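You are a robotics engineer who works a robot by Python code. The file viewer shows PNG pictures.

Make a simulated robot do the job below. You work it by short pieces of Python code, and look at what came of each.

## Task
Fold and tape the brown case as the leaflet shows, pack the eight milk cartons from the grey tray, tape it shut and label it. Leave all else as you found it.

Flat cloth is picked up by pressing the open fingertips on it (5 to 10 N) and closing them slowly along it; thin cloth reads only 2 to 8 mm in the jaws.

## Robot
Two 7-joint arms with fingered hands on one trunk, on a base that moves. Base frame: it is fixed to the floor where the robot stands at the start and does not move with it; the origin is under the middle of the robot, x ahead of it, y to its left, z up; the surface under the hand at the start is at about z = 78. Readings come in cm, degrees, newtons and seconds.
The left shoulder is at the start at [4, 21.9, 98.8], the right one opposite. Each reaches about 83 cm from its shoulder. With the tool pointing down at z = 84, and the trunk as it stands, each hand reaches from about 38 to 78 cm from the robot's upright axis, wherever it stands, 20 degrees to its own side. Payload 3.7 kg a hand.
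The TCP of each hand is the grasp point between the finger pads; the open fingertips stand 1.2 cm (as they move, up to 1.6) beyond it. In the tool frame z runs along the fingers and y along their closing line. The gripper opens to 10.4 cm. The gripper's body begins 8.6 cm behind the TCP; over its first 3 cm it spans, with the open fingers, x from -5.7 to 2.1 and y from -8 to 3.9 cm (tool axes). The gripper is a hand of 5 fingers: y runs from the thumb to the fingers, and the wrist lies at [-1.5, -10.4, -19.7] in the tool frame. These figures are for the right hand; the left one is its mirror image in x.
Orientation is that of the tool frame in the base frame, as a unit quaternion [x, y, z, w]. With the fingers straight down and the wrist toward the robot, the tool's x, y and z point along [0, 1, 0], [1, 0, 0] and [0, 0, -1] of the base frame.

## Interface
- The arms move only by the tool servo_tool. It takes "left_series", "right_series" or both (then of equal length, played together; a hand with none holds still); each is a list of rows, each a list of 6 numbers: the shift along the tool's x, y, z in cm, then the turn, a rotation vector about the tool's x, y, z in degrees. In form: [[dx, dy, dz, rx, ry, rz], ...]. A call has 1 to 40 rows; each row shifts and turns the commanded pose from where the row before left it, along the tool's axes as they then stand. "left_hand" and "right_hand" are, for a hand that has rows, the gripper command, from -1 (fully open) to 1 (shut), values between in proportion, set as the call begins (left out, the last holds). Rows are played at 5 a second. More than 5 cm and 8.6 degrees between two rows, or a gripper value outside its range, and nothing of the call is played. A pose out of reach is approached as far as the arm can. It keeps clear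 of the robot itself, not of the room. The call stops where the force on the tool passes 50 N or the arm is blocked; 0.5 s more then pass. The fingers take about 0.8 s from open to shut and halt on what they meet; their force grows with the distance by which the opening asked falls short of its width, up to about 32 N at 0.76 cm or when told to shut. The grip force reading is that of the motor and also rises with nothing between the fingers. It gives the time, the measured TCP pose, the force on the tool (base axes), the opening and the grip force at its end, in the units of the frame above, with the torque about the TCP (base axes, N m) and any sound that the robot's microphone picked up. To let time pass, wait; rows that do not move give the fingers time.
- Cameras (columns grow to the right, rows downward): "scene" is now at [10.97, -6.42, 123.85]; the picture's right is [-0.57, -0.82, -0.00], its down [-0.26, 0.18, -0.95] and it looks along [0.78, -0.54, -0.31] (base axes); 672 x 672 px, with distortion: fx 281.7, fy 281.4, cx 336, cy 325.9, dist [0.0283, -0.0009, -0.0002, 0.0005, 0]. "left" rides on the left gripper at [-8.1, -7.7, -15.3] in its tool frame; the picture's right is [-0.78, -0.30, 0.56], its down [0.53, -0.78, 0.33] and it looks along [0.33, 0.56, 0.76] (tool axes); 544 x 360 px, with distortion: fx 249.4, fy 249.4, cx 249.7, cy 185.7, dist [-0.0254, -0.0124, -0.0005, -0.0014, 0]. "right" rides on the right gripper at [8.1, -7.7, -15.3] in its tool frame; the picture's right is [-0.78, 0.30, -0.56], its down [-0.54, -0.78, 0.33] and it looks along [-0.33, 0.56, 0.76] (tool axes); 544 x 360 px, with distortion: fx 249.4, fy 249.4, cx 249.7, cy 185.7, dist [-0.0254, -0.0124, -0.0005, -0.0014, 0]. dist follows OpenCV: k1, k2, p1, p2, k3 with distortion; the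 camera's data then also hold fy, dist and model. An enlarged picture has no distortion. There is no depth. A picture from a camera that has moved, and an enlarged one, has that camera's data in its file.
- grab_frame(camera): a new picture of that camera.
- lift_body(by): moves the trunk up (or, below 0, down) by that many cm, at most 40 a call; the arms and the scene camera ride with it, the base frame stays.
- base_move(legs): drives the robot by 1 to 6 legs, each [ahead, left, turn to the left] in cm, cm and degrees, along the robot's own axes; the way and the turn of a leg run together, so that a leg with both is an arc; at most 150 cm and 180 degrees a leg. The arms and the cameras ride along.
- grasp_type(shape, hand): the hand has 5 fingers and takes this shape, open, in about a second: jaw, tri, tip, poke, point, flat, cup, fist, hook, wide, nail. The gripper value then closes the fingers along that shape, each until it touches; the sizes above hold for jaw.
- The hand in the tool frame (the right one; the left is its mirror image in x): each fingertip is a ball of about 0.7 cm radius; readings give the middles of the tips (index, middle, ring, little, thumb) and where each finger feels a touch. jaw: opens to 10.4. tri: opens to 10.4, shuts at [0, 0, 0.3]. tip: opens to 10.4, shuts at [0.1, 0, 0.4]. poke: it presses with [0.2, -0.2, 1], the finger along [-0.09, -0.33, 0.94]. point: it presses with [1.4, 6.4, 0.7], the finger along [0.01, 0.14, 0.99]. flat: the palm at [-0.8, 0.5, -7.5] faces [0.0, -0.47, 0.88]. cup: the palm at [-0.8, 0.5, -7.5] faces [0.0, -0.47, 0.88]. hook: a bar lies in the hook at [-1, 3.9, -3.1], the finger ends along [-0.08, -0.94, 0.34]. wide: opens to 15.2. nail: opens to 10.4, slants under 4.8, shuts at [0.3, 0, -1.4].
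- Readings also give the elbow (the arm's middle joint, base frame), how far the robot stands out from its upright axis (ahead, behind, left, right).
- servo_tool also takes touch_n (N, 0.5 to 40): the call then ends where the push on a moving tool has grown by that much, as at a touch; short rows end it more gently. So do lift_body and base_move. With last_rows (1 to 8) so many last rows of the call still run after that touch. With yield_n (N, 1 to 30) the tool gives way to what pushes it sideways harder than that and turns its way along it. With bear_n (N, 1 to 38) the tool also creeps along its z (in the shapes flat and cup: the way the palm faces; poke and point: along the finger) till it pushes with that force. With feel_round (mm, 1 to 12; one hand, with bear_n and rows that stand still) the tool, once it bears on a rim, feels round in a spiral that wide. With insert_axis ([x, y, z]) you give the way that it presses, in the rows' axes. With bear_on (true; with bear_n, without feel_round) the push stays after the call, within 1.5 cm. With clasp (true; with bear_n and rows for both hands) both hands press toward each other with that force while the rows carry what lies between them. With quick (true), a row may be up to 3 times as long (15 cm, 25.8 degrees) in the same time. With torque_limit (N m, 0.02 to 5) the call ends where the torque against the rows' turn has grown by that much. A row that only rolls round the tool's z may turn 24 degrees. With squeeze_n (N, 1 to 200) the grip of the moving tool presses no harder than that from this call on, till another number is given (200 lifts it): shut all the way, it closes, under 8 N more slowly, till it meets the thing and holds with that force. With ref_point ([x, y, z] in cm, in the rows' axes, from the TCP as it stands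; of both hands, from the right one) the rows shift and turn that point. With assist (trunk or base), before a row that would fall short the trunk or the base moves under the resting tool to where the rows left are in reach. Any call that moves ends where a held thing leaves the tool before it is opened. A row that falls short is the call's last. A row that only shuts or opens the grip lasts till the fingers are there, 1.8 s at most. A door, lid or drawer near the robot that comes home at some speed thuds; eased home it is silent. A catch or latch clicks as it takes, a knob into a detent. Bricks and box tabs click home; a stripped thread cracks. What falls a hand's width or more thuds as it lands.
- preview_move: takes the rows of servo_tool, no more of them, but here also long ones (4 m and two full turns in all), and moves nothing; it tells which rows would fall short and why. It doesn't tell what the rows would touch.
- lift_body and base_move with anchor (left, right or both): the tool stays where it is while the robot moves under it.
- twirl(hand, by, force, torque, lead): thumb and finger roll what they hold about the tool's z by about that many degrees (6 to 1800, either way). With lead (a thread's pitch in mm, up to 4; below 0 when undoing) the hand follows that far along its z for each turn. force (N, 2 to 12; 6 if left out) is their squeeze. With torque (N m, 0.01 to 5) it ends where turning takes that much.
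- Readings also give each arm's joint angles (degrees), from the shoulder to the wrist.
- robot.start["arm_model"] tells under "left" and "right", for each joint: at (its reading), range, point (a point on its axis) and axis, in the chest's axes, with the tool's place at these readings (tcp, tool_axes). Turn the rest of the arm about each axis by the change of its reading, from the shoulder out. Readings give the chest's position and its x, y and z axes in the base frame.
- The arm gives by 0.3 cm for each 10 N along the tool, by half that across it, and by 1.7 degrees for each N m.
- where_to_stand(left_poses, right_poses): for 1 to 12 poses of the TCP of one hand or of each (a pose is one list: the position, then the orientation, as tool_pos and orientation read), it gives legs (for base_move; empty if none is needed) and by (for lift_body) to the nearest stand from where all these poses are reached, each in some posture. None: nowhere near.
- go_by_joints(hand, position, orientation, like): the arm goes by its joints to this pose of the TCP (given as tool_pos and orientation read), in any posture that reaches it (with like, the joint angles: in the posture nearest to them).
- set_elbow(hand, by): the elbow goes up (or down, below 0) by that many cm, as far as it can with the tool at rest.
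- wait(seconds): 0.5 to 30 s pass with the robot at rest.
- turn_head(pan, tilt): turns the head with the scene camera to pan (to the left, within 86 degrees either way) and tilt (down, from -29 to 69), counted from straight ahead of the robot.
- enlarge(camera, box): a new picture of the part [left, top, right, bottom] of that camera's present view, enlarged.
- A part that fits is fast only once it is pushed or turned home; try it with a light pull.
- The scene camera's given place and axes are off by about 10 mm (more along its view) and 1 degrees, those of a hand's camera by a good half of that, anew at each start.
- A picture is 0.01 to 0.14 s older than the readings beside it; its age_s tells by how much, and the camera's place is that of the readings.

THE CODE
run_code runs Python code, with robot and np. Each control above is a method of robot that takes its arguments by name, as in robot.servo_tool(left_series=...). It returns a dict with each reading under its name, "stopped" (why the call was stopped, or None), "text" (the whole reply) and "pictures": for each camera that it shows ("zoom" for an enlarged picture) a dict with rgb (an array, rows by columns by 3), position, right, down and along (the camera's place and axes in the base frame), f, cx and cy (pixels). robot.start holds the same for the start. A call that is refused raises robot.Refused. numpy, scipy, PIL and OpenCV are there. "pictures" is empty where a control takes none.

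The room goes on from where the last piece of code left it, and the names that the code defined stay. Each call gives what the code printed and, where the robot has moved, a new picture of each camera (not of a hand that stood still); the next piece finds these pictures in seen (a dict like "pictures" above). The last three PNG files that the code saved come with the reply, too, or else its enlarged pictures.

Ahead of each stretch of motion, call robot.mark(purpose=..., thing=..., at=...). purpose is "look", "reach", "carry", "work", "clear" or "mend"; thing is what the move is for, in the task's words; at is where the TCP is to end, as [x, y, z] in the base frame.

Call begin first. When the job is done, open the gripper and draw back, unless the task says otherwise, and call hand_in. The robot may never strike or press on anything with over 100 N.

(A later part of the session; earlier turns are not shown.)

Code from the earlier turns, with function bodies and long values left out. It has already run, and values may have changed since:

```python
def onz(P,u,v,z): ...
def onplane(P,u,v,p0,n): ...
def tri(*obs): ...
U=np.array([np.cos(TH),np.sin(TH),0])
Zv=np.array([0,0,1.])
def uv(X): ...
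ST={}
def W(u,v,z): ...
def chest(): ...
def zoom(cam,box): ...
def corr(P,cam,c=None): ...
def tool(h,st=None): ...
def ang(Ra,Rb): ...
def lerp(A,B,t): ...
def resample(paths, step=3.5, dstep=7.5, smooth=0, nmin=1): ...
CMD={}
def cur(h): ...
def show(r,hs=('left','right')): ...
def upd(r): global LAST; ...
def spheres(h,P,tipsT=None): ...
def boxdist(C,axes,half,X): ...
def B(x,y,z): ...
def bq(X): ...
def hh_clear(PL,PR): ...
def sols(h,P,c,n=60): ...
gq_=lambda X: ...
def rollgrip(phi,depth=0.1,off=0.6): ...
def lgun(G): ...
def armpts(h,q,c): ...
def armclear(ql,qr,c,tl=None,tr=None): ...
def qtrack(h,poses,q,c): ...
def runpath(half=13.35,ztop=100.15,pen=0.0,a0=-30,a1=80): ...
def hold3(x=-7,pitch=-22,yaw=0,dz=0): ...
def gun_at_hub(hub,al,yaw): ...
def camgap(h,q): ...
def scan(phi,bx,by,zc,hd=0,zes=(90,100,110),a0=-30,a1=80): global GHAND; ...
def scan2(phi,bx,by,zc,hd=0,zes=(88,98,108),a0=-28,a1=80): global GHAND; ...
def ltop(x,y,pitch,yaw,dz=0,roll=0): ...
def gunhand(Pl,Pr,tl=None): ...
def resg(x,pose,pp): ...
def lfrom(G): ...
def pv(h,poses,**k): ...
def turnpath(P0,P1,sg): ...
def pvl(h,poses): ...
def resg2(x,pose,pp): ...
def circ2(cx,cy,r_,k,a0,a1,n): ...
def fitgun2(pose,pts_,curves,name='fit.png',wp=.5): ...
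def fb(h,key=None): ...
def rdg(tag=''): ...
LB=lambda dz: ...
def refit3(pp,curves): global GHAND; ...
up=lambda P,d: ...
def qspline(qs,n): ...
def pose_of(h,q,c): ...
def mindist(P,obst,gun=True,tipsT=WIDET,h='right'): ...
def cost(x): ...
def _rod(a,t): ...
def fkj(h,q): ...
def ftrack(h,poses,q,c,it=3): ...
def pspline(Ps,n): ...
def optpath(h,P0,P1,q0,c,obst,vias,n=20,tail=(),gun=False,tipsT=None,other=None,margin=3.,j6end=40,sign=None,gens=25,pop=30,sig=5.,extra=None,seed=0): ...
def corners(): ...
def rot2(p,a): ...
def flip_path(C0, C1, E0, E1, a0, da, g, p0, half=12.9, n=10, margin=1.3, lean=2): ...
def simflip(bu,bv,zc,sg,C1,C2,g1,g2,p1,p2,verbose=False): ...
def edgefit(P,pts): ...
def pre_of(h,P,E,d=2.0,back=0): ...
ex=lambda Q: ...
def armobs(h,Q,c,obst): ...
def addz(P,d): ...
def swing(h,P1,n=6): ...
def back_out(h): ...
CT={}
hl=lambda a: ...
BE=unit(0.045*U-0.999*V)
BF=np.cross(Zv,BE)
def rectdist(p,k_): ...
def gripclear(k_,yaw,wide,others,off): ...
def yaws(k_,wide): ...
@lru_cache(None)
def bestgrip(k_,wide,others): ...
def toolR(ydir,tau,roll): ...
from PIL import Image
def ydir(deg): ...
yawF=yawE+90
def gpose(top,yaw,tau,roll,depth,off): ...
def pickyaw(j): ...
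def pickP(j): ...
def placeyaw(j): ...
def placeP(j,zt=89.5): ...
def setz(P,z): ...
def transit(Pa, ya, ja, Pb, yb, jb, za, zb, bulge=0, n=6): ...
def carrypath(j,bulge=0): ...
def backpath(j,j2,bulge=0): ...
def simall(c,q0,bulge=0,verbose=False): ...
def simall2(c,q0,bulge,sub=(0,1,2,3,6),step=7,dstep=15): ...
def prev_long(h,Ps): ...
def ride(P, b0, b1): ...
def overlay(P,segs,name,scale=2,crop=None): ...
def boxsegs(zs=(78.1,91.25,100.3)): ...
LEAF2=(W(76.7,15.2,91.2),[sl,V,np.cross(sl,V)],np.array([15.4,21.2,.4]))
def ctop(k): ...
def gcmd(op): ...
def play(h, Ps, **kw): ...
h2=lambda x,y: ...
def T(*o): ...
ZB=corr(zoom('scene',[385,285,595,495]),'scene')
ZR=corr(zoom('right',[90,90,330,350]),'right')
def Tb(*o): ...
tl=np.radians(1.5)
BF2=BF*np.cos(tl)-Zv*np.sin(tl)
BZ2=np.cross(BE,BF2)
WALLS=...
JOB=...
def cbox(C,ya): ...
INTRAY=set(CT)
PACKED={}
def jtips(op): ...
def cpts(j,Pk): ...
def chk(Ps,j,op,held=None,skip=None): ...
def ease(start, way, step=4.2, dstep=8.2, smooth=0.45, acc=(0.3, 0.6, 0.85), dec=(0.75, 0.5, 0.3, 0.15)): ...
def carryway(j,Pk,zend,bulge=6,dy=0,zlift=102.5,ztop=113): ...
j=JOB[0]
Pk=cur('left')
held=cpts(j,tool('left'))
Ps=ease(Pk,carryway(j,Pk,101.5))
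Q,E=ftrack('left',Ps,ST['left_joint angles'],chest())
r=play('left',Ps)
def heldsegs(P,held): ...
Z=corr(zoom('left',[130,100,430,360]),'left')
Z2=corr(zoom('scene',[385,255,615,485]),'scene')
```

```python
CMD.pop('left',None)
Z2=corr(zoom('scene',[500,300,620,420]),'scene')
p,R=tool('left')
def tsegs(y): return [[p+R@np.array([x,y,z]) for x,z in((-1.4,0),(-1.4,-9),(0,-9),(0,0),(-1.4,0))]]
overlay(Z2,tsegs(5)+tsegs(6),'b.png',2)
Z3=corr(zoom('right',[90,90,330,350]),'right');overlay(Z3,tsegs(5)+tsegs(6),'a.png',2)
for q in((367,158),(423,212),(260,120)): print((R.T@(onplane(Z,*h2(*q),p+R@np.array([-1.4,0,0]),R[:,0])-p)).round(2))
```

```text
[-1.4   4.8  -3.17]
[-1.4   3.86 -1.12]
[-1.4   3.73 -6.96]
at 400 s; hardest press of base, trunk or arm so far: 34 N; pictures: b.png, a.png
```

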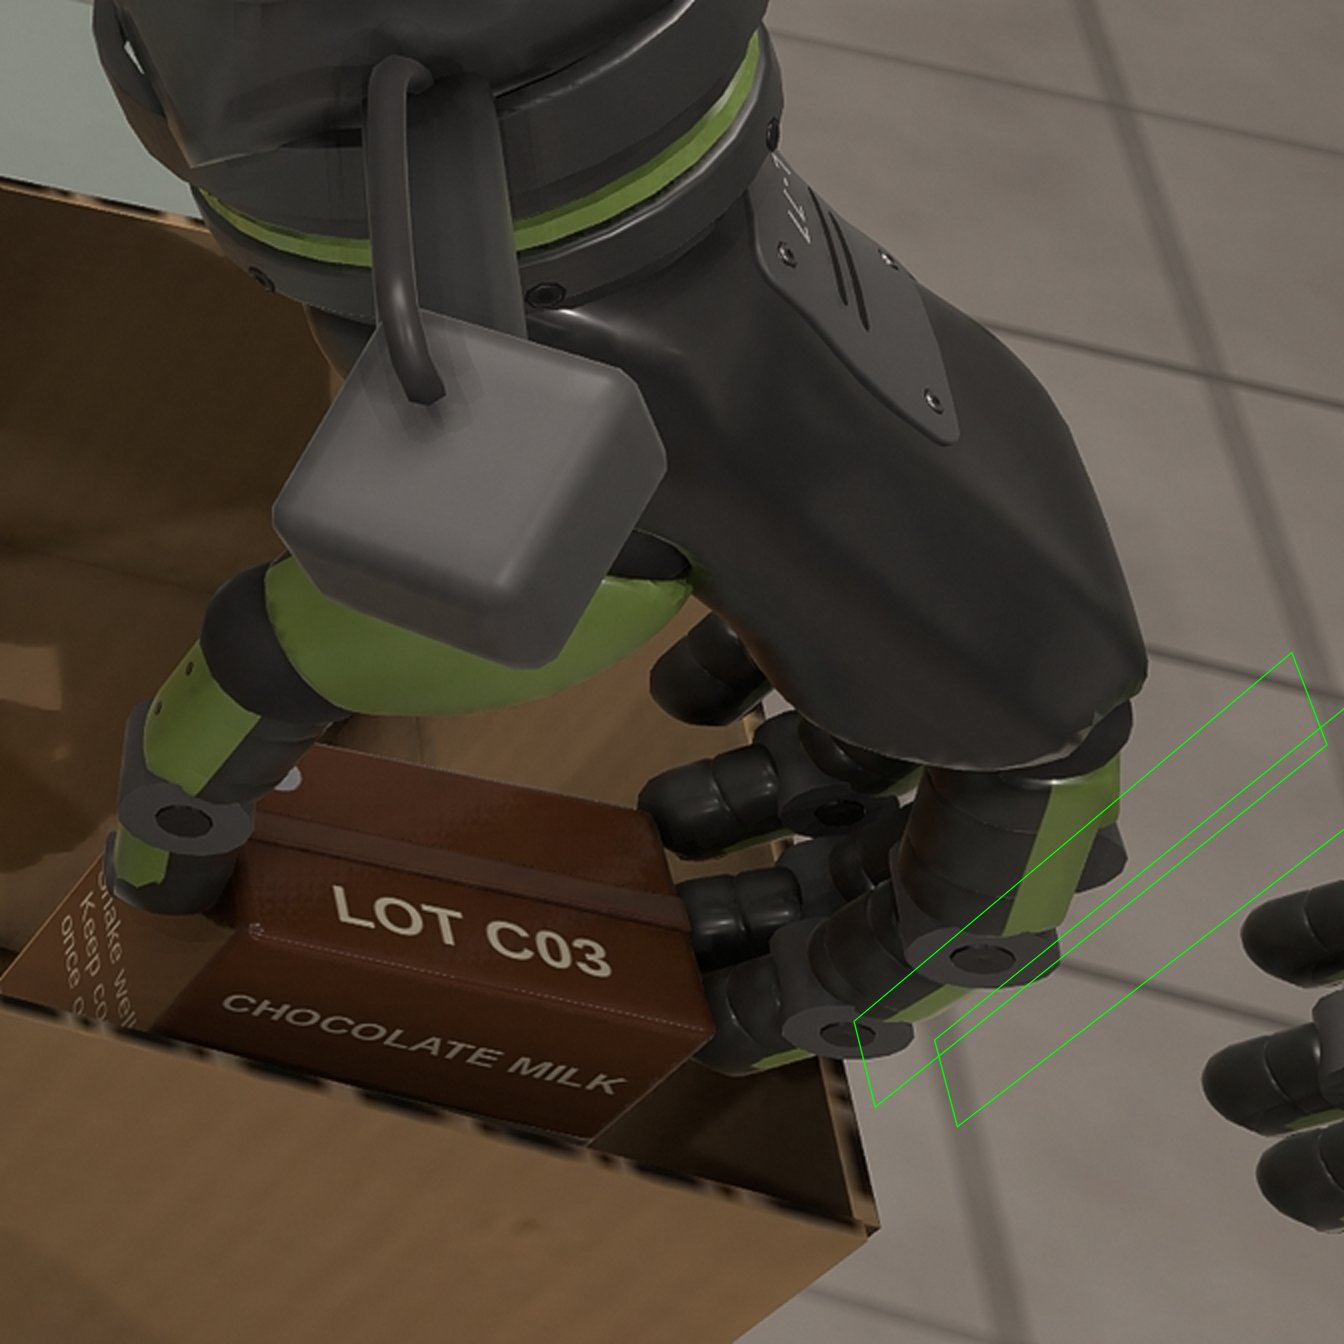

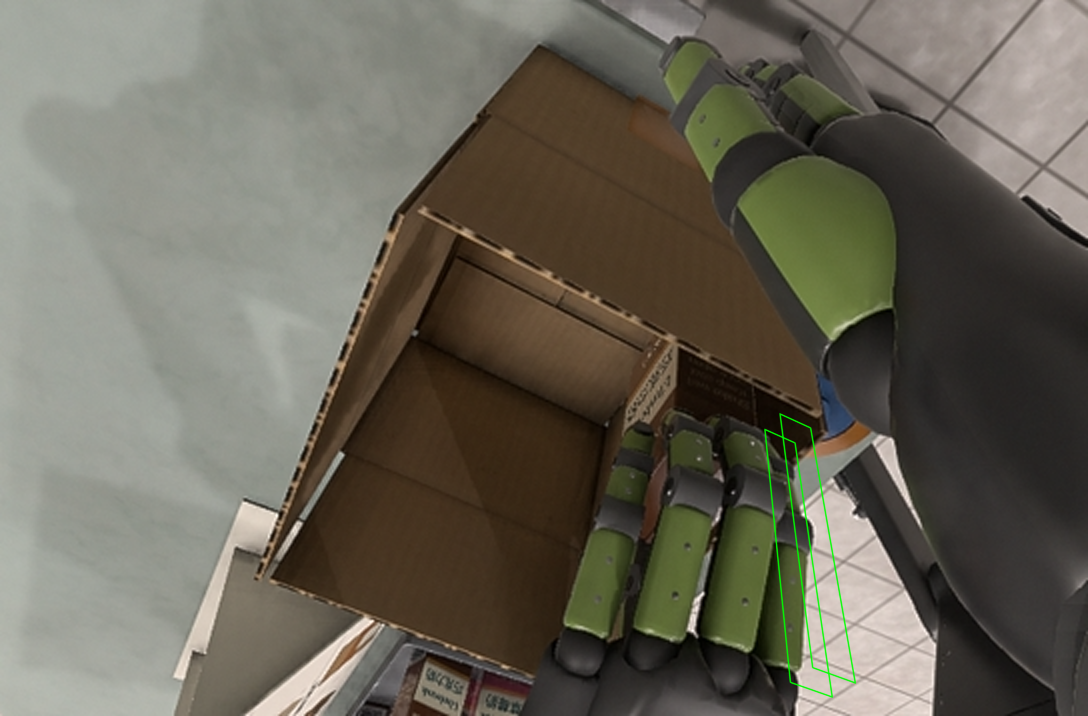

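```python
JOB=[('B',81,1, 6.3,-4.7,-2,0,.55,.45),('A',103,1,6.5,-.2,-4,4,.9,.8),('H',67,1,-7.5,-4.7,13,0,1.5,.5),('G',-2,1,6.65,4.3,-4,4,.9,.8),
     ('F',-18,1,-7.4,-.2,13,5,1.5,.8),('D',-10,1,-7.25,4.3,13,5,1.5,.8),('E',98,0,-.5,-3.1,13,0,1.5,1.4),('C',76,0,-.3,3.6,0,0,1.2,1.4)]
j=JOB[0];b=placeP(j)
r=play('left',[(lerp(cur('left'),b,f)[0]*[1,1,0]+Zv*z,b[1]) for f,z in((.6,100.8),(1,98.8),(1,96),(1,93.3),(1,91.3),(1,90.2),(1,89.8))]);show(r,['left']);print(bq(tool('left')[0]))
if not r['stopped'] and abs(np.array(r['left_wrist_force'])[2]+2.5)<1.5:
    r=play('left',[setz(b,z) for z in np.arange(89.6,88.3,-.2)],touch_n=1.5);show(r,['left']);print(bq(tool('left')[0]))
Z3=corr(zoom('right',[90,90,330,350]),'right');overlay(Z3,boxsegs(),'a.png',2)
```

```text
stopped: None t 401.6
left uv [ 68.16 -55.22  89.82] F [-0.57 -0.92 -2.3 ] T [-0.01  0.04 -0.02] gap 5.68 grip 12.3 q [57.8, 10.6, -66.2, 79.7, 67.2, -61.4, -19.0]
  | left_touch: [[-0.71, 3.16, 0.44], [1.0, 3.16, 0.4], [2.76, 2.94, 0.01], -, [0.01, -3.21, 0.25]]
  | left joints allow a turn about the tool's z of: [60.0, -120.0]
  | hardest press of base, trunk or arm so far: 34 N
[ 6.35 -5.03 89.82]
stopped: stopped in row 6 (left hand): the force on the tool changed by as much as was asked; the commanded pose now lies on the row's line, as far along as the tool got t 403.4
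left uv [ 68.06 -55.16  89.04] F [-0.03  0.31 -1.6 ] T [-0.01  0.04  0.03] gap 5.68 grip 12.1 q [57.0, 10.6, -66.4, 79.3, 66.9, -60.7, -19.6]
  | left_touch: [[-0.62, 3.03, 0.38], [0.99, 3.08, 0.4], [2.69, 3.0, -0.03], -, [0.03, -3.17, 0.25]]
  | left joints allow a turn about the tool's z of: [60.0, -120.0]
  | hardest press of base, trunk or arm so far: 34 N
  | stopped in row 6 (left hand): the force on the tool changed by as much as was asked; the commanded pose now lies on the row's line, as far along as the tool got
[ 6.28 -5.13 89.04]
at 403 s; hardest press of base, trunk or arm so far: 34 N; pictures: scene, left, a.png
```

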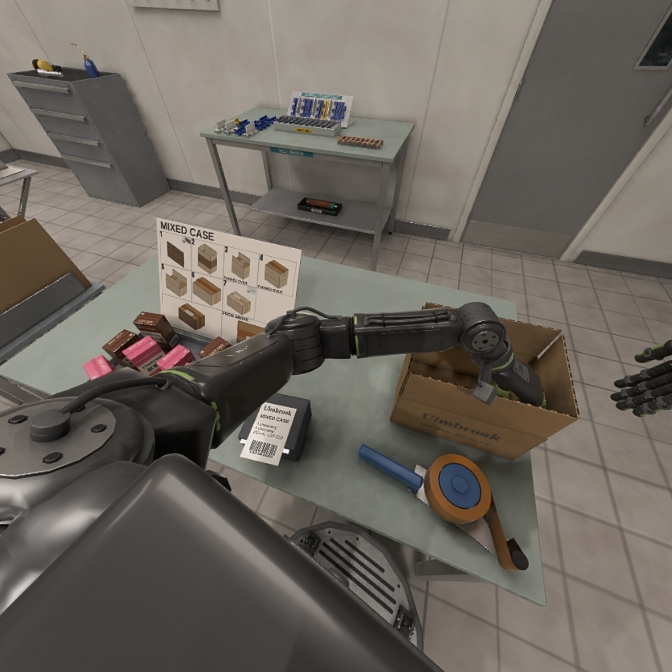

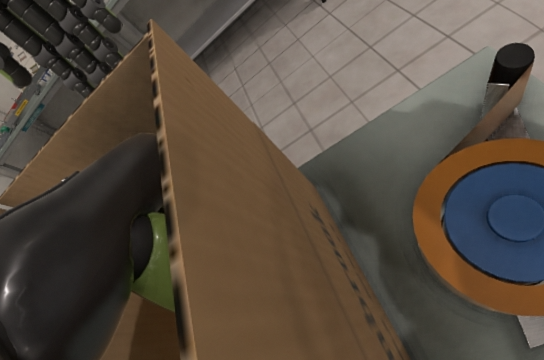

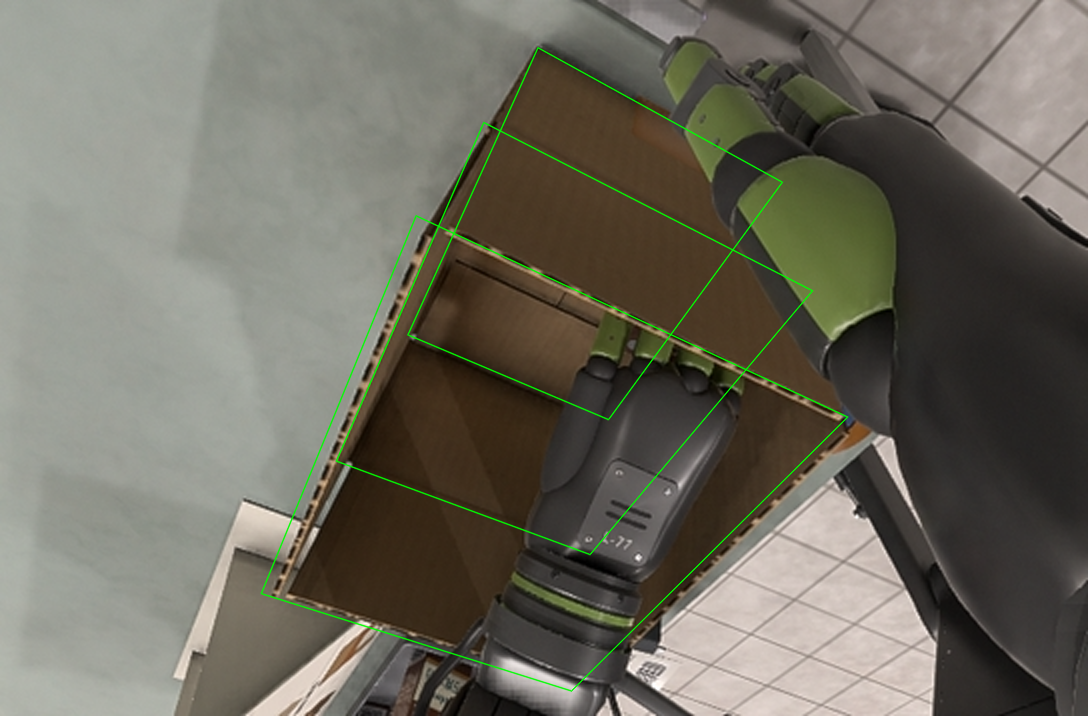

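```python
def backway(j,j2,Pl,hover=6.5,bulge=6,zup=104.5):
    b=pickP(j2);tr=transit(Pl,placeyaw(j),j,b,pickyaw(j2),j2,zup,b[0][2]+hover+2.5,bulge)
    tr[0]=setz(Pl,zup);tr[-1]=addz(b,hover)
    return [setz(Pl,(Pl[0][2]+zup)/2)]+tr
def release(j,op=None):
    P=tool('left');R=P[1];C=P[0]+held.reshape(3,3,6,3)[1,1,5]@R.T
    robot.mark(purpose='clear',thing='milk carton in the case',at=[float(x) for x in setz(P,104)[0]])
    r=upd(robot.servo_tool(left_series=[[0]*6],left_hand=gcmd(op or (6.9 if j[2] else 4.7))))
    INTRAY.discard(j[0]);PACKED[j[0]]=(C,yawF);print('released; F',uv(r['left_wrist_force']).round(1),'gap',r['left_finger_gap'],r.get('left_touch'),bq(C).round(2));return r
r=play('left',[addz(cur('left'),-.15)]);show(r,['left']);print(bq(tool('left')[0]))
release(j);CMD.pop('left',None)
j2=JOB[1];Ps=ease(cur('left'),backway(j,j2,cur('left')));print(len(Ps));chk(Ps[3:],j2,6.9);print(np.array([uv(P[0]) for P in Ps]).round().T)
Q,E=ftrack('left',Ps,ST['left_joint angles'],chest());print(E.max(),Q[::4].round(),Q[-1].round());print(prev_long('left',Ps)['text'].split('\n')[0])
```

```text
stopped: None t 403.8
left uv [ 68.09 -55.18  89.03] F [-0.7   0.34 -0.7 ] T [-0.    0.01 -0.02] gap 5.68 grip 11.9 q [57.0, 10.5, -66.4, 79.1, 66.9, -60.6, -19.8]
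  | left_touch: [[-0.59, 3.16, 0.42], [0.92, 3.04, 0.42], [2.74, 3.01, 0.08], -, [-0.09, -3.22, 0.27]]
  | left joints allow a turn about the tool's z of: [60.0, -120.0]
  | hardest press of base, trunk or arm so far: 34 N
[ 6.31 -5.1  89.03]
released; F [-0.1  0.7  0.1] gap 7.04 None [ 6.21 -4.65 89.58]
30
 hand {'near': 1.85, 'L': 2.96, 'R': 1.71} carton {}
[[ 68.  68.  68.  68.  68.  69.  70.  70.  71.  71.  72.  72.  72.  72.  72.  72.  72.  71.  71.  70.  70.  69.  68.  67.  66.  65.  65.  64.  64.  64.]
 [-55. -55. -55. -55. -53. -50. -46. -43. -39. -35. -32. -28. -24. -21. -17. -14. -10.  -6.  -3.   1.   5.   8.  12.  16.  19.  23.  26.  27.  28.  29.]
 [ 90.  93.  96. 100. 104. 104. 104. 104. 104. 104. 104. 104. 104. 104. 104. 104. 104. 103. 103. 102. 102. 101. 101. 100.  98.  97.  96.  95.  95.  95.]]
1.3412791331838754e-06 [[ 58.  10. -66.  79.  67. -62. -19.]
 [ 70.  13. -60.  89.  72. -75.  -6.]
 [ 65.  36. -55. 113.  59. -80.  26.]
 [ 59.  55. -49. 126.  51. -88.  50.]
 [ 51.  74. -44. 129.  48. -92.  70.]
 [ 43.  90. -45. 122.  48. -91.  89.]
 [ 39.  96. -52. 104.  52. -88. 104.]
 [ 37.  93. -55.  83.  55. -87. 108.]] [ 37.  92. -55.  81.  55. -87. 108.]
every row is in reach
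at 405 s; hardest press of base, trunk or arm so far: 34 N; pictures: scene, left
```

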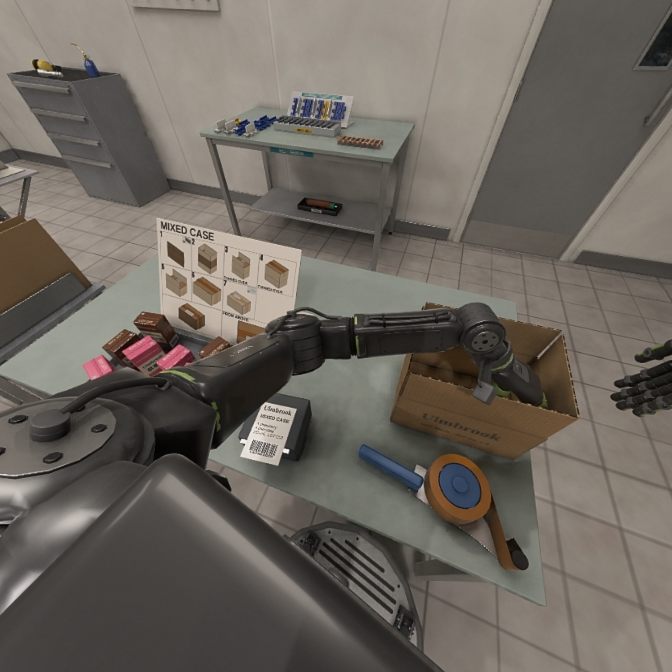

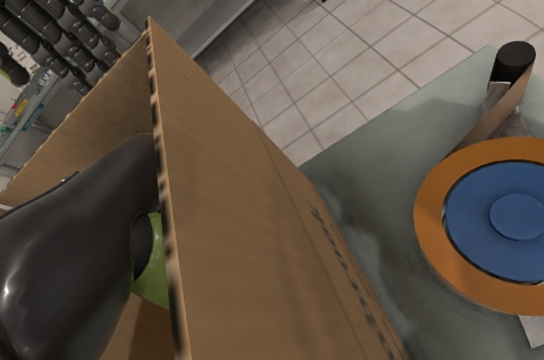

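```python
def look(keys=None):
    Z=corr(zoom('left',[130,60,430,360]),'left');overlay(Z,[ctop(k) for k in INTRAY],'a.png',2)
    Z3=corr(zoom('right',[130,120,330,340]),'right');overlay(Z3,[[C+ydir(ya)*a*2+ydir(ya+90)*b_*3.1 for a,b_ in((-1,-1),(1,-1),(1,1),(-1,1),(-1,-1))] for C,ya in PACKED.values()]+boxsegs((100.3,)),'b.png',2);return Z,Z3
robot.mark(purpose='reach',thing='milk carton in the grey tray',at=[float(x) for x in pickP(j2)[0]])
r=play('left',Ps);show(r,['left']);print(uv(tool('left')[0]-Ps[-1][0]));CMD.pop('left',None);j=j2
Z,Z3=look()
```

```text
stopped: None t 411.6
left uv [63.29 29.05 94.53] F [ 0.22 -0.23 -0.3 ] T [-0.01 -0.03  0.02] gap 7.08 grip 0.0 q [33.5, 93.1, -52.4, 82.0, 56.1, -86.5, 108.1]
  | left joints allow a turn about the tool's z of: [70.0, -70.0]
  | hardest press of base, trunk or arm so far: 34 N
[-0.29  0.09 -0.02]
at 412 s; hardest press of base, trunk or arm so far: 34 N; pictures: scene, left, a.png, b.png
```

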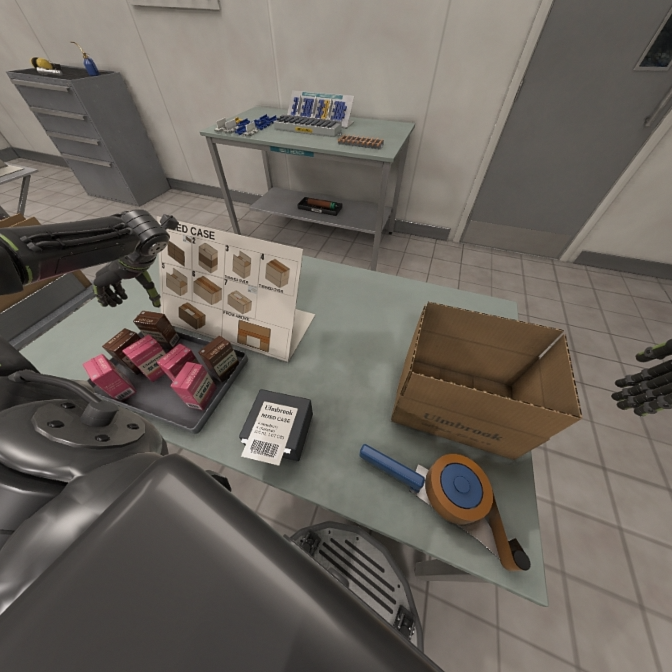

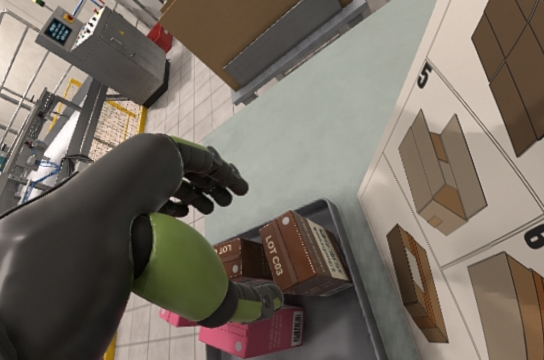

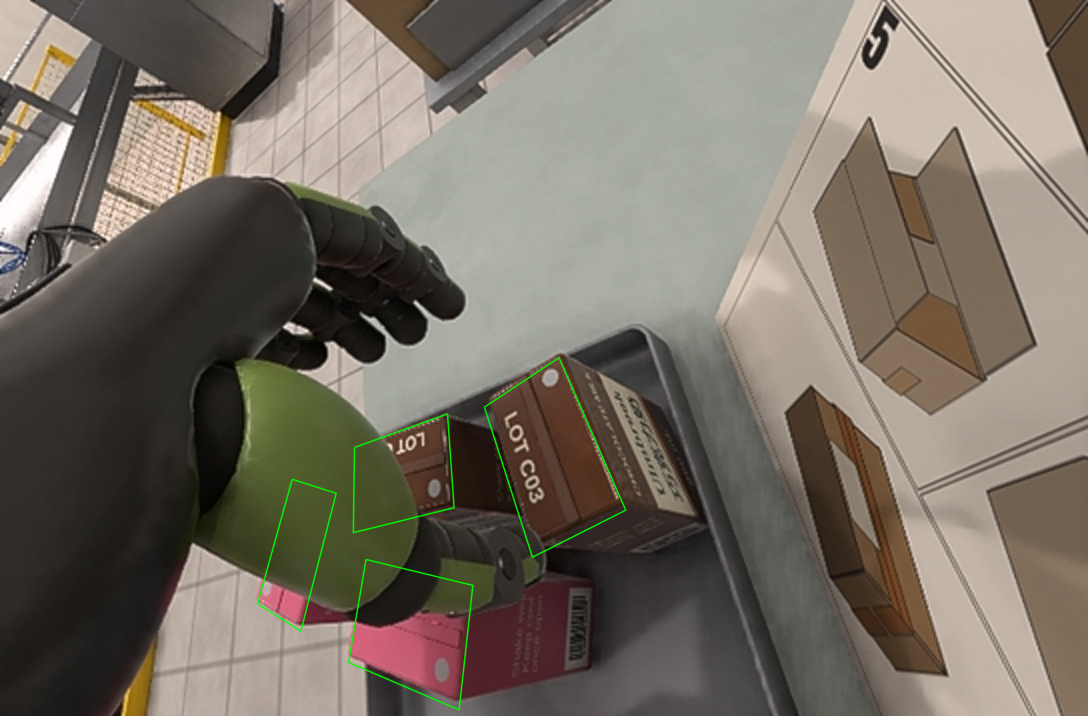

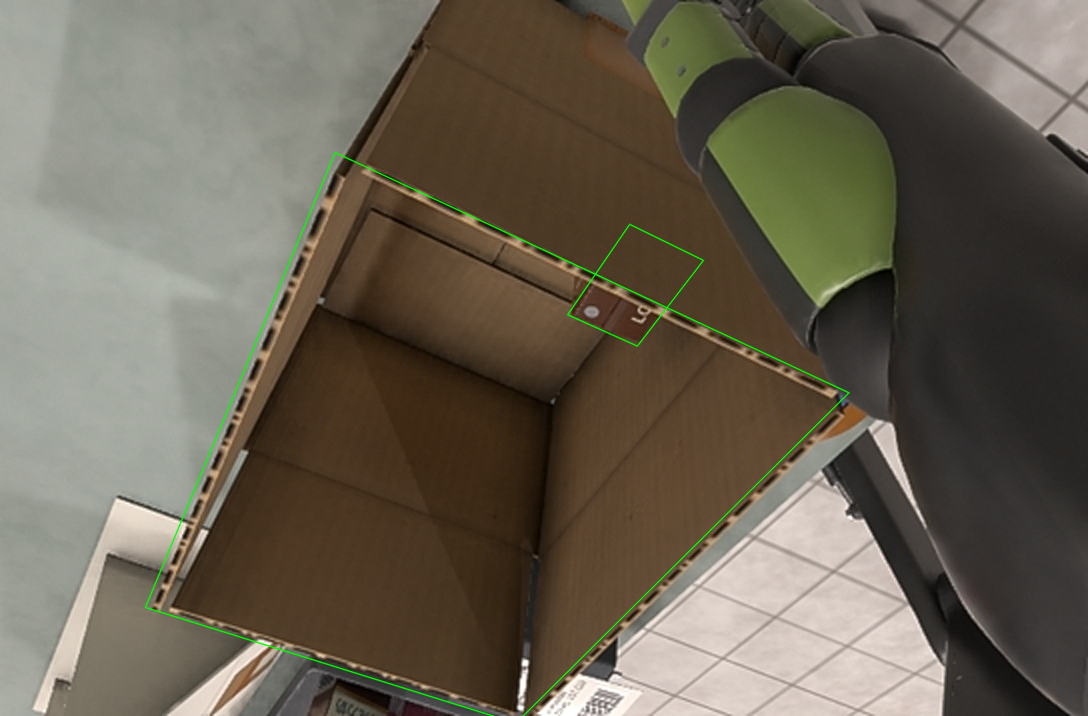

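```python
def pick(j,op=None,shift=(0,0,0)):
    global held
    Pk=pickP(j);Pk=(Pk[0]+W(*shift),Pk[1]);op=op or (7.4 if j[2] else 5.2);P0=cur('left');H=P0[0][2]-Pk[0][2]
    Ps=[(lerp(P0,Pk,f)[0]*[1,1,0]+Zv*(Pk[0][2]+H*g),lerp(P0,Pk,f)[1]) for f,g in((.6,.85),(1,.6),(1,.33),(1,.13),(1,.03),(1,0))]
    chk(Ps,j,op)
    r=play('left',Ps,left_hand=gcmd(op));F=np.array(r['left_wrist_force']);print('down: off',uv(tool('left')[0]-Pk[0]).round(2),'F',F,'gap',r['left_finger_gap'],r.get('left_touch'))
    if r['stopped'] or np.linalg.norm(F)>2.2: print('HALT');return r
    r=upd(robot.servo_tool(left_series=[[0]*6],left_hand=1,squeeze_n=12));show(r,['left']);print(ST['left_fingertips'])
    held=cpts(j,tool('left'));return r
def heldlook():
    Z=corr(zoom('left',[150,120,400,360]),'left');overlay(Z,heldsegs(tool('left'),held),'a.png',2);return Z
r=pick(j);Z=heldlook()
def plancarry(j,bulge=6,dy=.3,zend=None,**k):
    Pk=cur('left');b=placeP(j,89.5);zend=zend or b[0][2]+1.0
    Ps=ease(Pk,carryway(j,Pk,zend,bulge,dy,**k));print(len(Ps),'rows');chk(Ps,j,6.2 if j[2] else 4,held,j[0])
    Q,E=ftrack('left',Ps,ST['left_joint angles'],chest());print('mine',E.max().round(2),Q[-1].round(),'|',prev_long('left',Ps)['text'].split('\n')[0]);return Ps
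Ps=plancarry(j,zend=95)
```

```text
hand {'G': 0.48, 'A': 0.52} carton {}
down: off [ 0.08 -0.09 -0.21] F [-0.1 -0.2  0. ] gap 7.49 None
stopped: None t 415.3
left uv [63.66 28.84 87.82] F [ 0.6  -0.83 -0.2 ] T [ 0.02 -0.   -0.01] gap 6.07 grip 11.7 q [29.8, 86.6, -54.9, 76.5, 53.2, -80.9, 111.9]
  | left_mean force: [-0.2, 0.07, -0.01]
  | left_touch: [[-0.57, 3.45, 0.35], [1.16, 3.46, 0.33], [2.66, 3.52, -0.1], -, [-0.04, -2.78, 0.36]]
  | right_mean force: [-0.08, 0.06, -0.13]
  | left joints allow a turn about the tool's z of: [70.0, -60.0]
  | hardest press of base, trunk or arm so far: 34 N
[[-0.55, 4.04, 0.3], [1.15, 4.07, 0.36], [2.78, 4.08, -0.05], [4.16, 3.76, -1.26], [0.02, -3.39, 0.29]]
34 rows
 hand {'R': 1.83, 'G': 1.35} carton {'F': 2.83, 'G': 1.98, 'pB': 0.8}
mine 0.0 [ 60.   7. -57.  75.  65. -67. -25.] | every row is in reach
at 415 s; hardest press of base, trunk or arm so far: 34 N; pictures: scene, left, a.png
```

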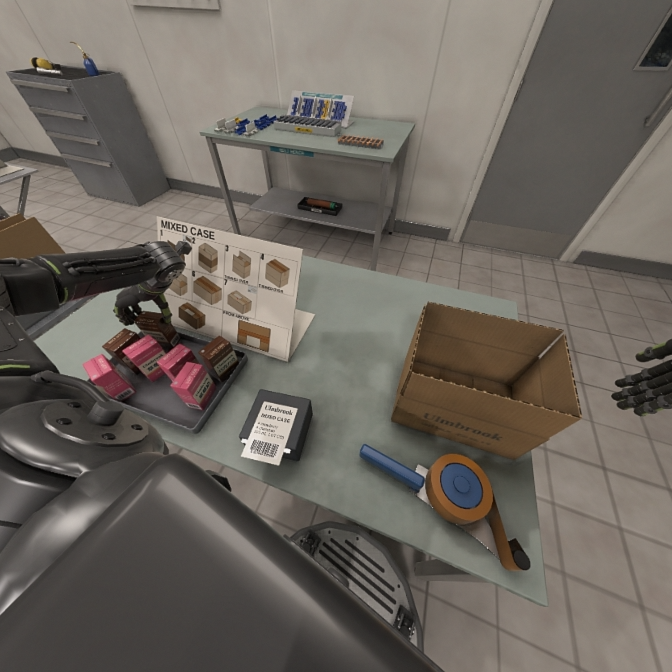

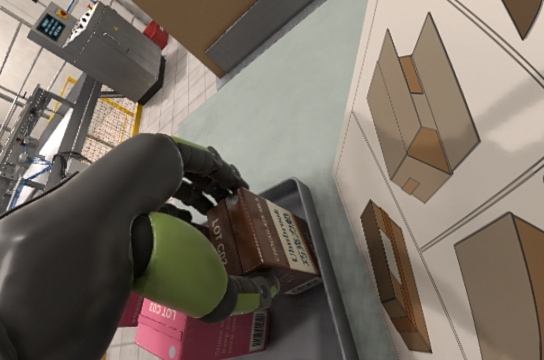

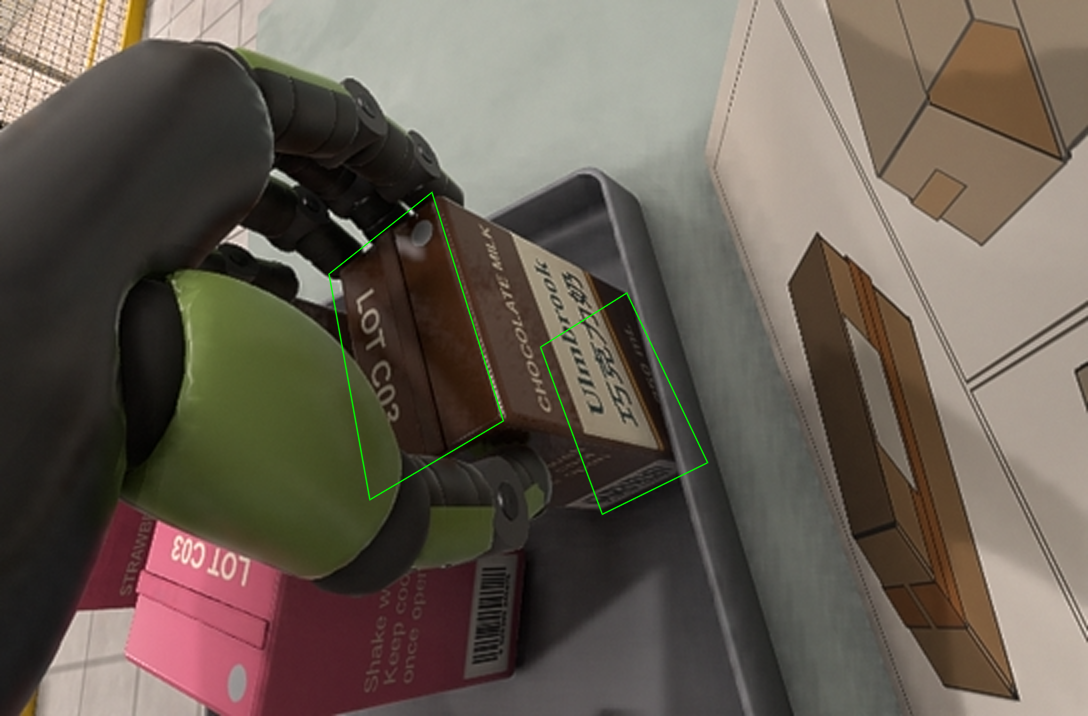

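```python
tl=np.radians(-1.0);BF2=BF*np.cos(tl)-Zv*np.sin(tl);BZ2=np.cross(BE,BF2)
WALLS=[(B(0,-9.0,89.2),[BE,BF2,BZ2],np.array([13.2,.17,11.2])),(B(0,9.0,89.4),[BE,BF2,BZ2],np.array([13.2,.17,11.2])),
       (B(-13.0,0,89.2),[BE,BF2,BZ2],np.array([.2,9.1,11.0])),(B(13.1,0,89.2),[BE,BF2,BZ2],np.array([.2,9.1,11.0]))]
def placeH(j,floor=79.05):
    # pose that stands the held carton upright on its slot
    R=placeP(j)[1];g=held.reshape(3,3,6,3);c0=g[1,1,0]@R.T;cm=g[1,1,2]@R.T
    return (np.r_[(B(j[3],j[4],0)-cm)[:2],floor-c0[2]],R)
def carry(j,dy=.3,dx=0,floor=79.05,bulge=6,**k):
    b=placeH(j,floor);Ps=ease(cur('left'),carryway(j,cur('left'),b[0][2]+12,bulge,dy,**k),dec=(.7,.4))
    pr=prev_long('left',Ps)['text'].split('\n')[0]
    if 'every row' not in pr: print('NOT MOVED',pr);return
    robot.mark(purpose='carry',thing='milk carton into the case',at=[float(x) for x in b[0]])
    r=play('left',Ps);CMD.pop('left',None);print('hover',r['stopped'],bq(tool('left')[0]).round(2),'F',r['left_wrist_force'],'gap',r['left_finger_gap'],r['left_joint angles'],r.get('left_touch'));return r
def lower(j,dy=.3,dx=0,floor=79.05):
    b=placeH(j,floor);P0=cur('left');o=BF*dy+BE*dx;H=P0[0][2]-b[0][2]
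    Ps=[((P0[0]*(1-f)+(b[0]+o*s)*f)*[1,1,0]+Zv*(b[0][2]+g),lerp(P0,b,f)[1]) for f,s,g in((.8,1,H-1),(1,1,H-3),(1,1,H*.55),(1,.9,H*.33),(1,.6,2.1),(1,.2,1.0),(1,0,.55))]
    r=play('left',Ps);F=np.array(r['left_wrist_force']);print('low',r['stopped'],bq(tool('left')[0]).round(2),'F',uv(F).round(1))
    if r['stopped'] or F[2]>-1 or np.linalg.norm(F[:2])>2.2: print('HALT');return None
    r=play('left',[addz(b,z) for z in np.arange(.3,-.9,-.22)],touch_n=2.2);print('touch',r['stopped'] and r['stopped'][:20],bq(tool('left')[0]).round(2),'want',bq(b[0]).round(2),'F',uv(r['left_wrist_force']).round(1));return r
JOB[1]=('A',103,1,6.45,-.25,-4,4,.9,.8);j=JOB[1]
b=placeH(j);print(bq(b[0]));chk([addz(b,z) for z in(9,6,3,0)],j,6.9,held,'A')
r=carry(j)
if r and not r['stopped']: r=lower(j)
Z3=corr(zoom('scene',[400,280,600,480]),'scene');Image.fromarray(Z3['rgb']).save('b.png')
```

```text
[ 6.3  -1.1  88.42]
 hand {'near': 0.83, 'R': 1.69, 'pB': 0.75} carton {'pB': 0.4}
hover None [  6.76  -0.51 100.29] F [0.1, -0.3, -3.2] gap 5.87 [65.5, 8.1, -55.9, 77.5, 68.5, -71.3, -21.9] [[-0.57, 3.57, 0.36], [1.06, 3.54, 0.26], [2.69, 3.48, -0.03], None, [-0.08, -2.87, 0.38]]
low None [ 6.14 -1.29 88.9 ] F [ 0.7 -0.3 -2.3]
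touch stopped in row 5 (le [ 6.09 -1.37 88.52] want [ 6.3  -1.1  88.42] F [-0.3  0.3 -1.3]
at 426 s; hardest press of base, trunk or arm so far: 34 N; pictures: scene, left, b.png
```

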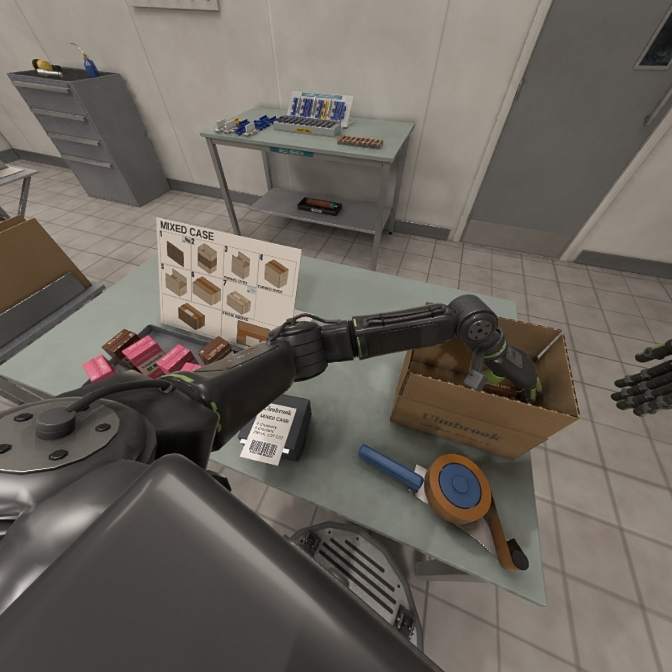

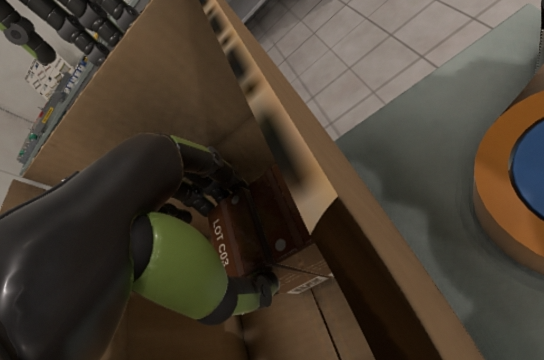

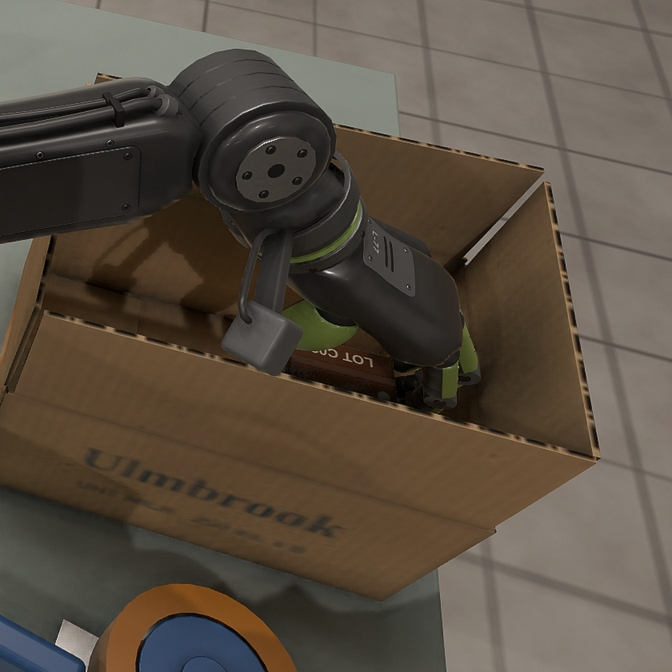

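```python
def goback(j,j2,**k):
    CMD.pop('left',None);Ps=ease(cur('left'),backway(j,j2,cur('left'),**k));print(len(Ps),'rows');chk(Ps[3:],j2,6.9 if j[2] else 4.7)
    Q,E=ftrack('left',Ps,ST['left_joint angles'],chest());pr=prev_long('left',Ps)['text'].split('\n')[0];print('mine',E.max().round(2),Q[-1].round(),'|',pr)
    if 'every row' not in pr: print('NOT MOVED');return
    robot.mark(purpose='reach',thing='milk carton in the grey tray',at=[float(x) for x in pickP(j2)[0]])
    r=play('left',Ps);show(r,['left']);print(uv(tool('left')[0]-Ps[-1][0]));CMD.pop('left',None);return r
release(j)
r=goback(j,JOB[2],zup=105);j=JOB[2];Z,Z3=look()
```

```text
released; F [-0.3 -0.1 -0.1] gap 6.93 None [ 6.22 -0.51 89.65]
29 rows
 hand {'R': 1.86} carton {}
mine 0.0 [ 40. 126. -89. 102.  84. -33.  68.] | every row is in reach
stopped: None t 434.1
left uv [47.9  27.89 94.1 ] F [-0.12  0.5  -0.6 ] T [-0.03  0.01  0.  ] gap 6.95 grip 0.2 q [43.5, 126.1, -89.9, 101.9, 83.2, -34.8, 67.7]
  | left joints allow a turn about the tool's z of: [130.0, -120.0]
  | hardest press of base, trunk or arm so far: 34 N
[-0.1   0.09  0.15]
at 434 s; hardest press of base, trunk or arm so far: 34 N; pictures: scene, left, a.png, b.png
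```

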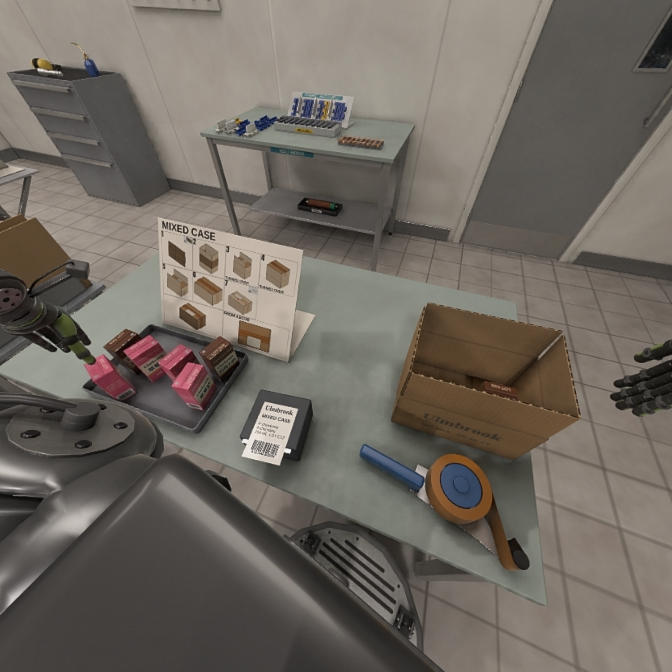

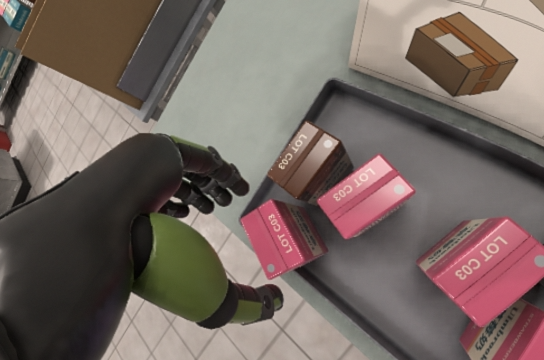

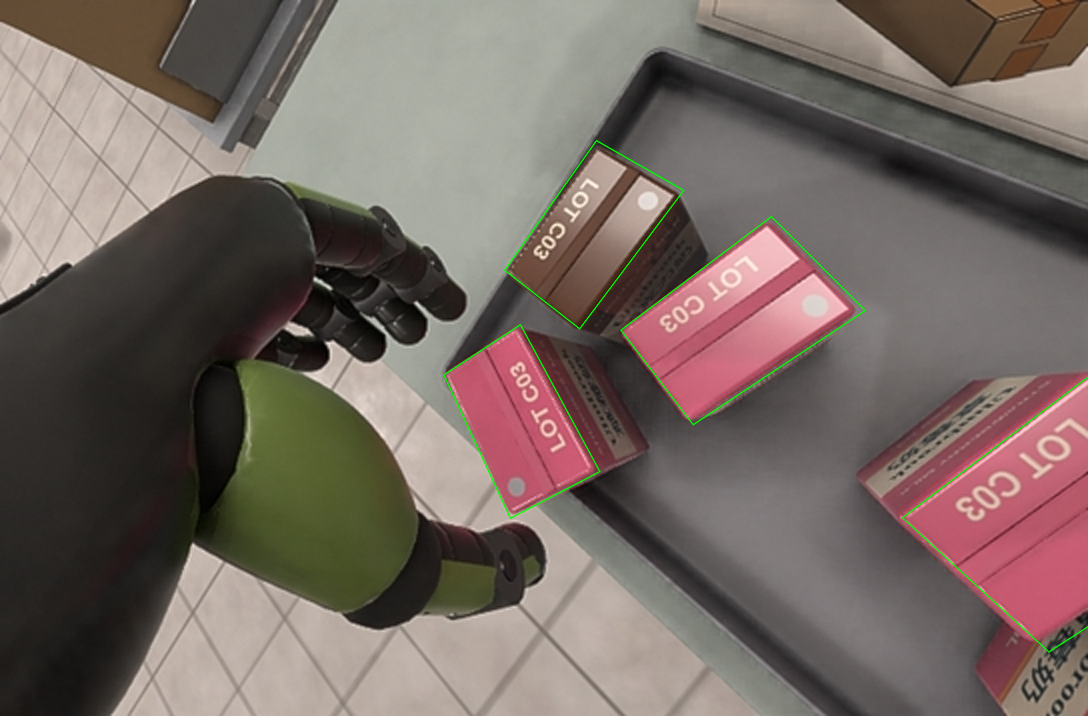

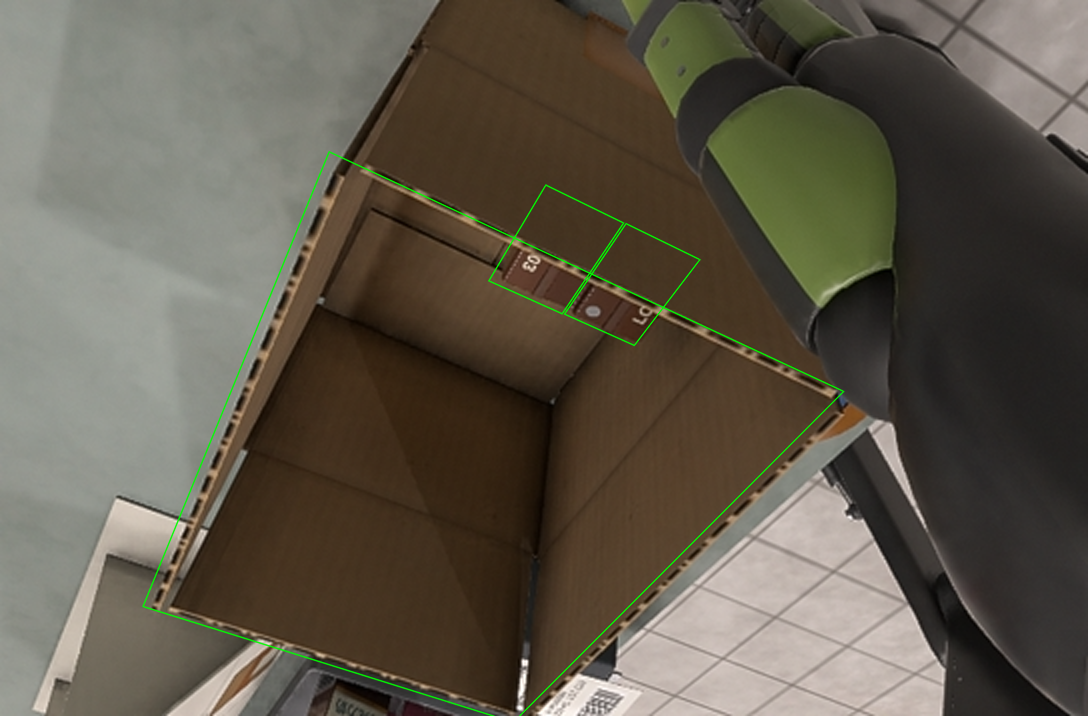

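```python
def carryway2(j,Pk,zend,bulge=6,dy=0,zlift=101,ztop=112.5,pw=1.0,t1=.8,ypw=1.0,n=8):
    b=placeP(j);b=(b[0]+BF*dy,b[1]);ya,yb=pickyaw(j),placeyaw(j);tr=[]
    for t in np.linspace(0,1,n+1):
        p=Pk[0]*(1-t)+b[0]*t+U*bulge*4*t*(1-t);s=min(1,t/t1)**pw;z=zlift+(ztop-zlift)*(s*s*(3-2*s));ty=t**ypw
        tr.append((np.r_[p[:2],z],toolR(ydir(ya*(1-ty)+yb*ty),j[5],j[6])))
    tr[0]=setz(Pk,zlift)
    return [setz(Pk,(Pk[0][2]+zlift)/2)]+tr+[setz(b,(ztop+zend)/2),setz(b,zend)]
c=chest();q=np.array(ST['left_joint angles']);print(uv(ST['left_elbow']))
Q,E=ftrack('left',[lerp(cur('left'),pickP(j),f) for f in(.3,.6,1)],q,c);qp=Q[-1];print(qp.round());Pk=pickP(j)
for bulge in(0,6,10):
  for pw in(1,1.6):
    for ypw in(.7,1,1.5):
        Ps=ease(Pk,carryway2(j,Pk,100,bulge,0,99.5,111.5,pw,.75,ypw));Q,E=ftrack('left',Ps,qp,c)
        print(bulge,pw,ypw,len(Ps),E.max().round(1),'dq',np.abs(np.diff(Q,axis=0)).max().round(),'j6',Q[:,5].min().round(),Q[:,5].max().round(),'j4',Q[:,3].max().round(),Q[-1].round())
```

```text
[ 23.93  13.1  134.66]
[ 44. 118. -98.  99.  71. -28.  81.]
0 1 0.7 29 0.1 dq 31.0 j6 -108.0 -30.0 j4 135.0 [ 62.  21. -53.  97.  70. -94. -13.]
0 1 1 28 5.6 dq 22.0 j6 -68.0 -30.0 j4 138.0 [-66. 147.  61. 102. 112. -43. -14.]
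0 1 1.5 30 5.6 dq 16.0 j6 -67.0 -30.0 j4 141.0 [-66. 147.  61. 102. 112. -43. -14.]
0 1.6 0.7 29 0.0 dq 23.0 j6 -111.0 -30.0 j4 136.0 [ 61.  20. -51.  97.  69. -95. -14.]
0 1.6 1 28 5.6 dq 30.0 j6 -76.0 -30.0 j4 139.0 [-66. 147.  61. 102. 112. -43. -14.]
0 1.6 1.5 30 5.6 dq 25.0 j6 -75.0 -30.0 j4 142.0 [-66. 147.  61. 102. 112. -43. -14.]
6 1 0.7 29 0.0 dq 19.0 j6 -109.0 -30.0 j4 124.0 [ 61.  20. -51.  97.  69. -95. -14.]
6 1 1 28 5.6 dq 56.0 j6 -79.0 -30.0 j4 128.0 [-66. 147.  61. 102. 112. -43. -14.]
6 1 1.5 31 5.6 dq 23.0 j6 -78.0 -29.0 j4 130.0 [-66. 147.  61. 102. 112. -43. -14.]
6 1.6 0.7 29 0.0 dq 15.0 j6 -106.0 -30.0 j4 125.0 [ 63.  21. -54.  97.  71. -93. -13.]
6 1.6 1 28 0.0 dq 21.0 j6 -112.0 -30.0 j4 129.0 [ 60.  19. -50.  97.  68. -97. -14.]
6 1.6 1.5 30 5.6 dq 89.0 j6 -87.0 -30.0 j4 131.0 [-66. 147.  61. 102. 112. -43. -14.]
10 1 0.7 29 0.0 dq 15.0 j6 -107.0 -30.0 j4 118.0 [ 62.  21. -52.  97.  70. -94. -13.]
10 1 1 28 0.0 dq 26.0 j6 -113.0 -30.0 j4 121.0 [ 58.  18. -47.  97.  66. -98. -15.]
10 1 1.5 31 5.6 dq 37.0 j6 -83.0 -30.0 j4 123.0 [-66. 147.  61. 102. 112. -43. -14.]
10 1.6 0.7 29 0.0 dq 12.0 j6 -105.0 -30.0 j4 118.0 [ 63.  22. -55.  97.  72. -92. -13.]
10 1.6 1 28 0.0 dq 15.0 j6 -109.0 -30.0 j4 122.0 [ 61.  20. -51.  97.  69. -95. -14.]
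10 1.6 1.5 31 0.0 dq 16.0 j6 -114.0 -30.0 j4 124.0 [ 60.  19. -49.  97.  68. -97. -14.]
at 434 s; hardest press of base, trunk or arm so far: 34 N; pictures: none, as the robot has not moved
```

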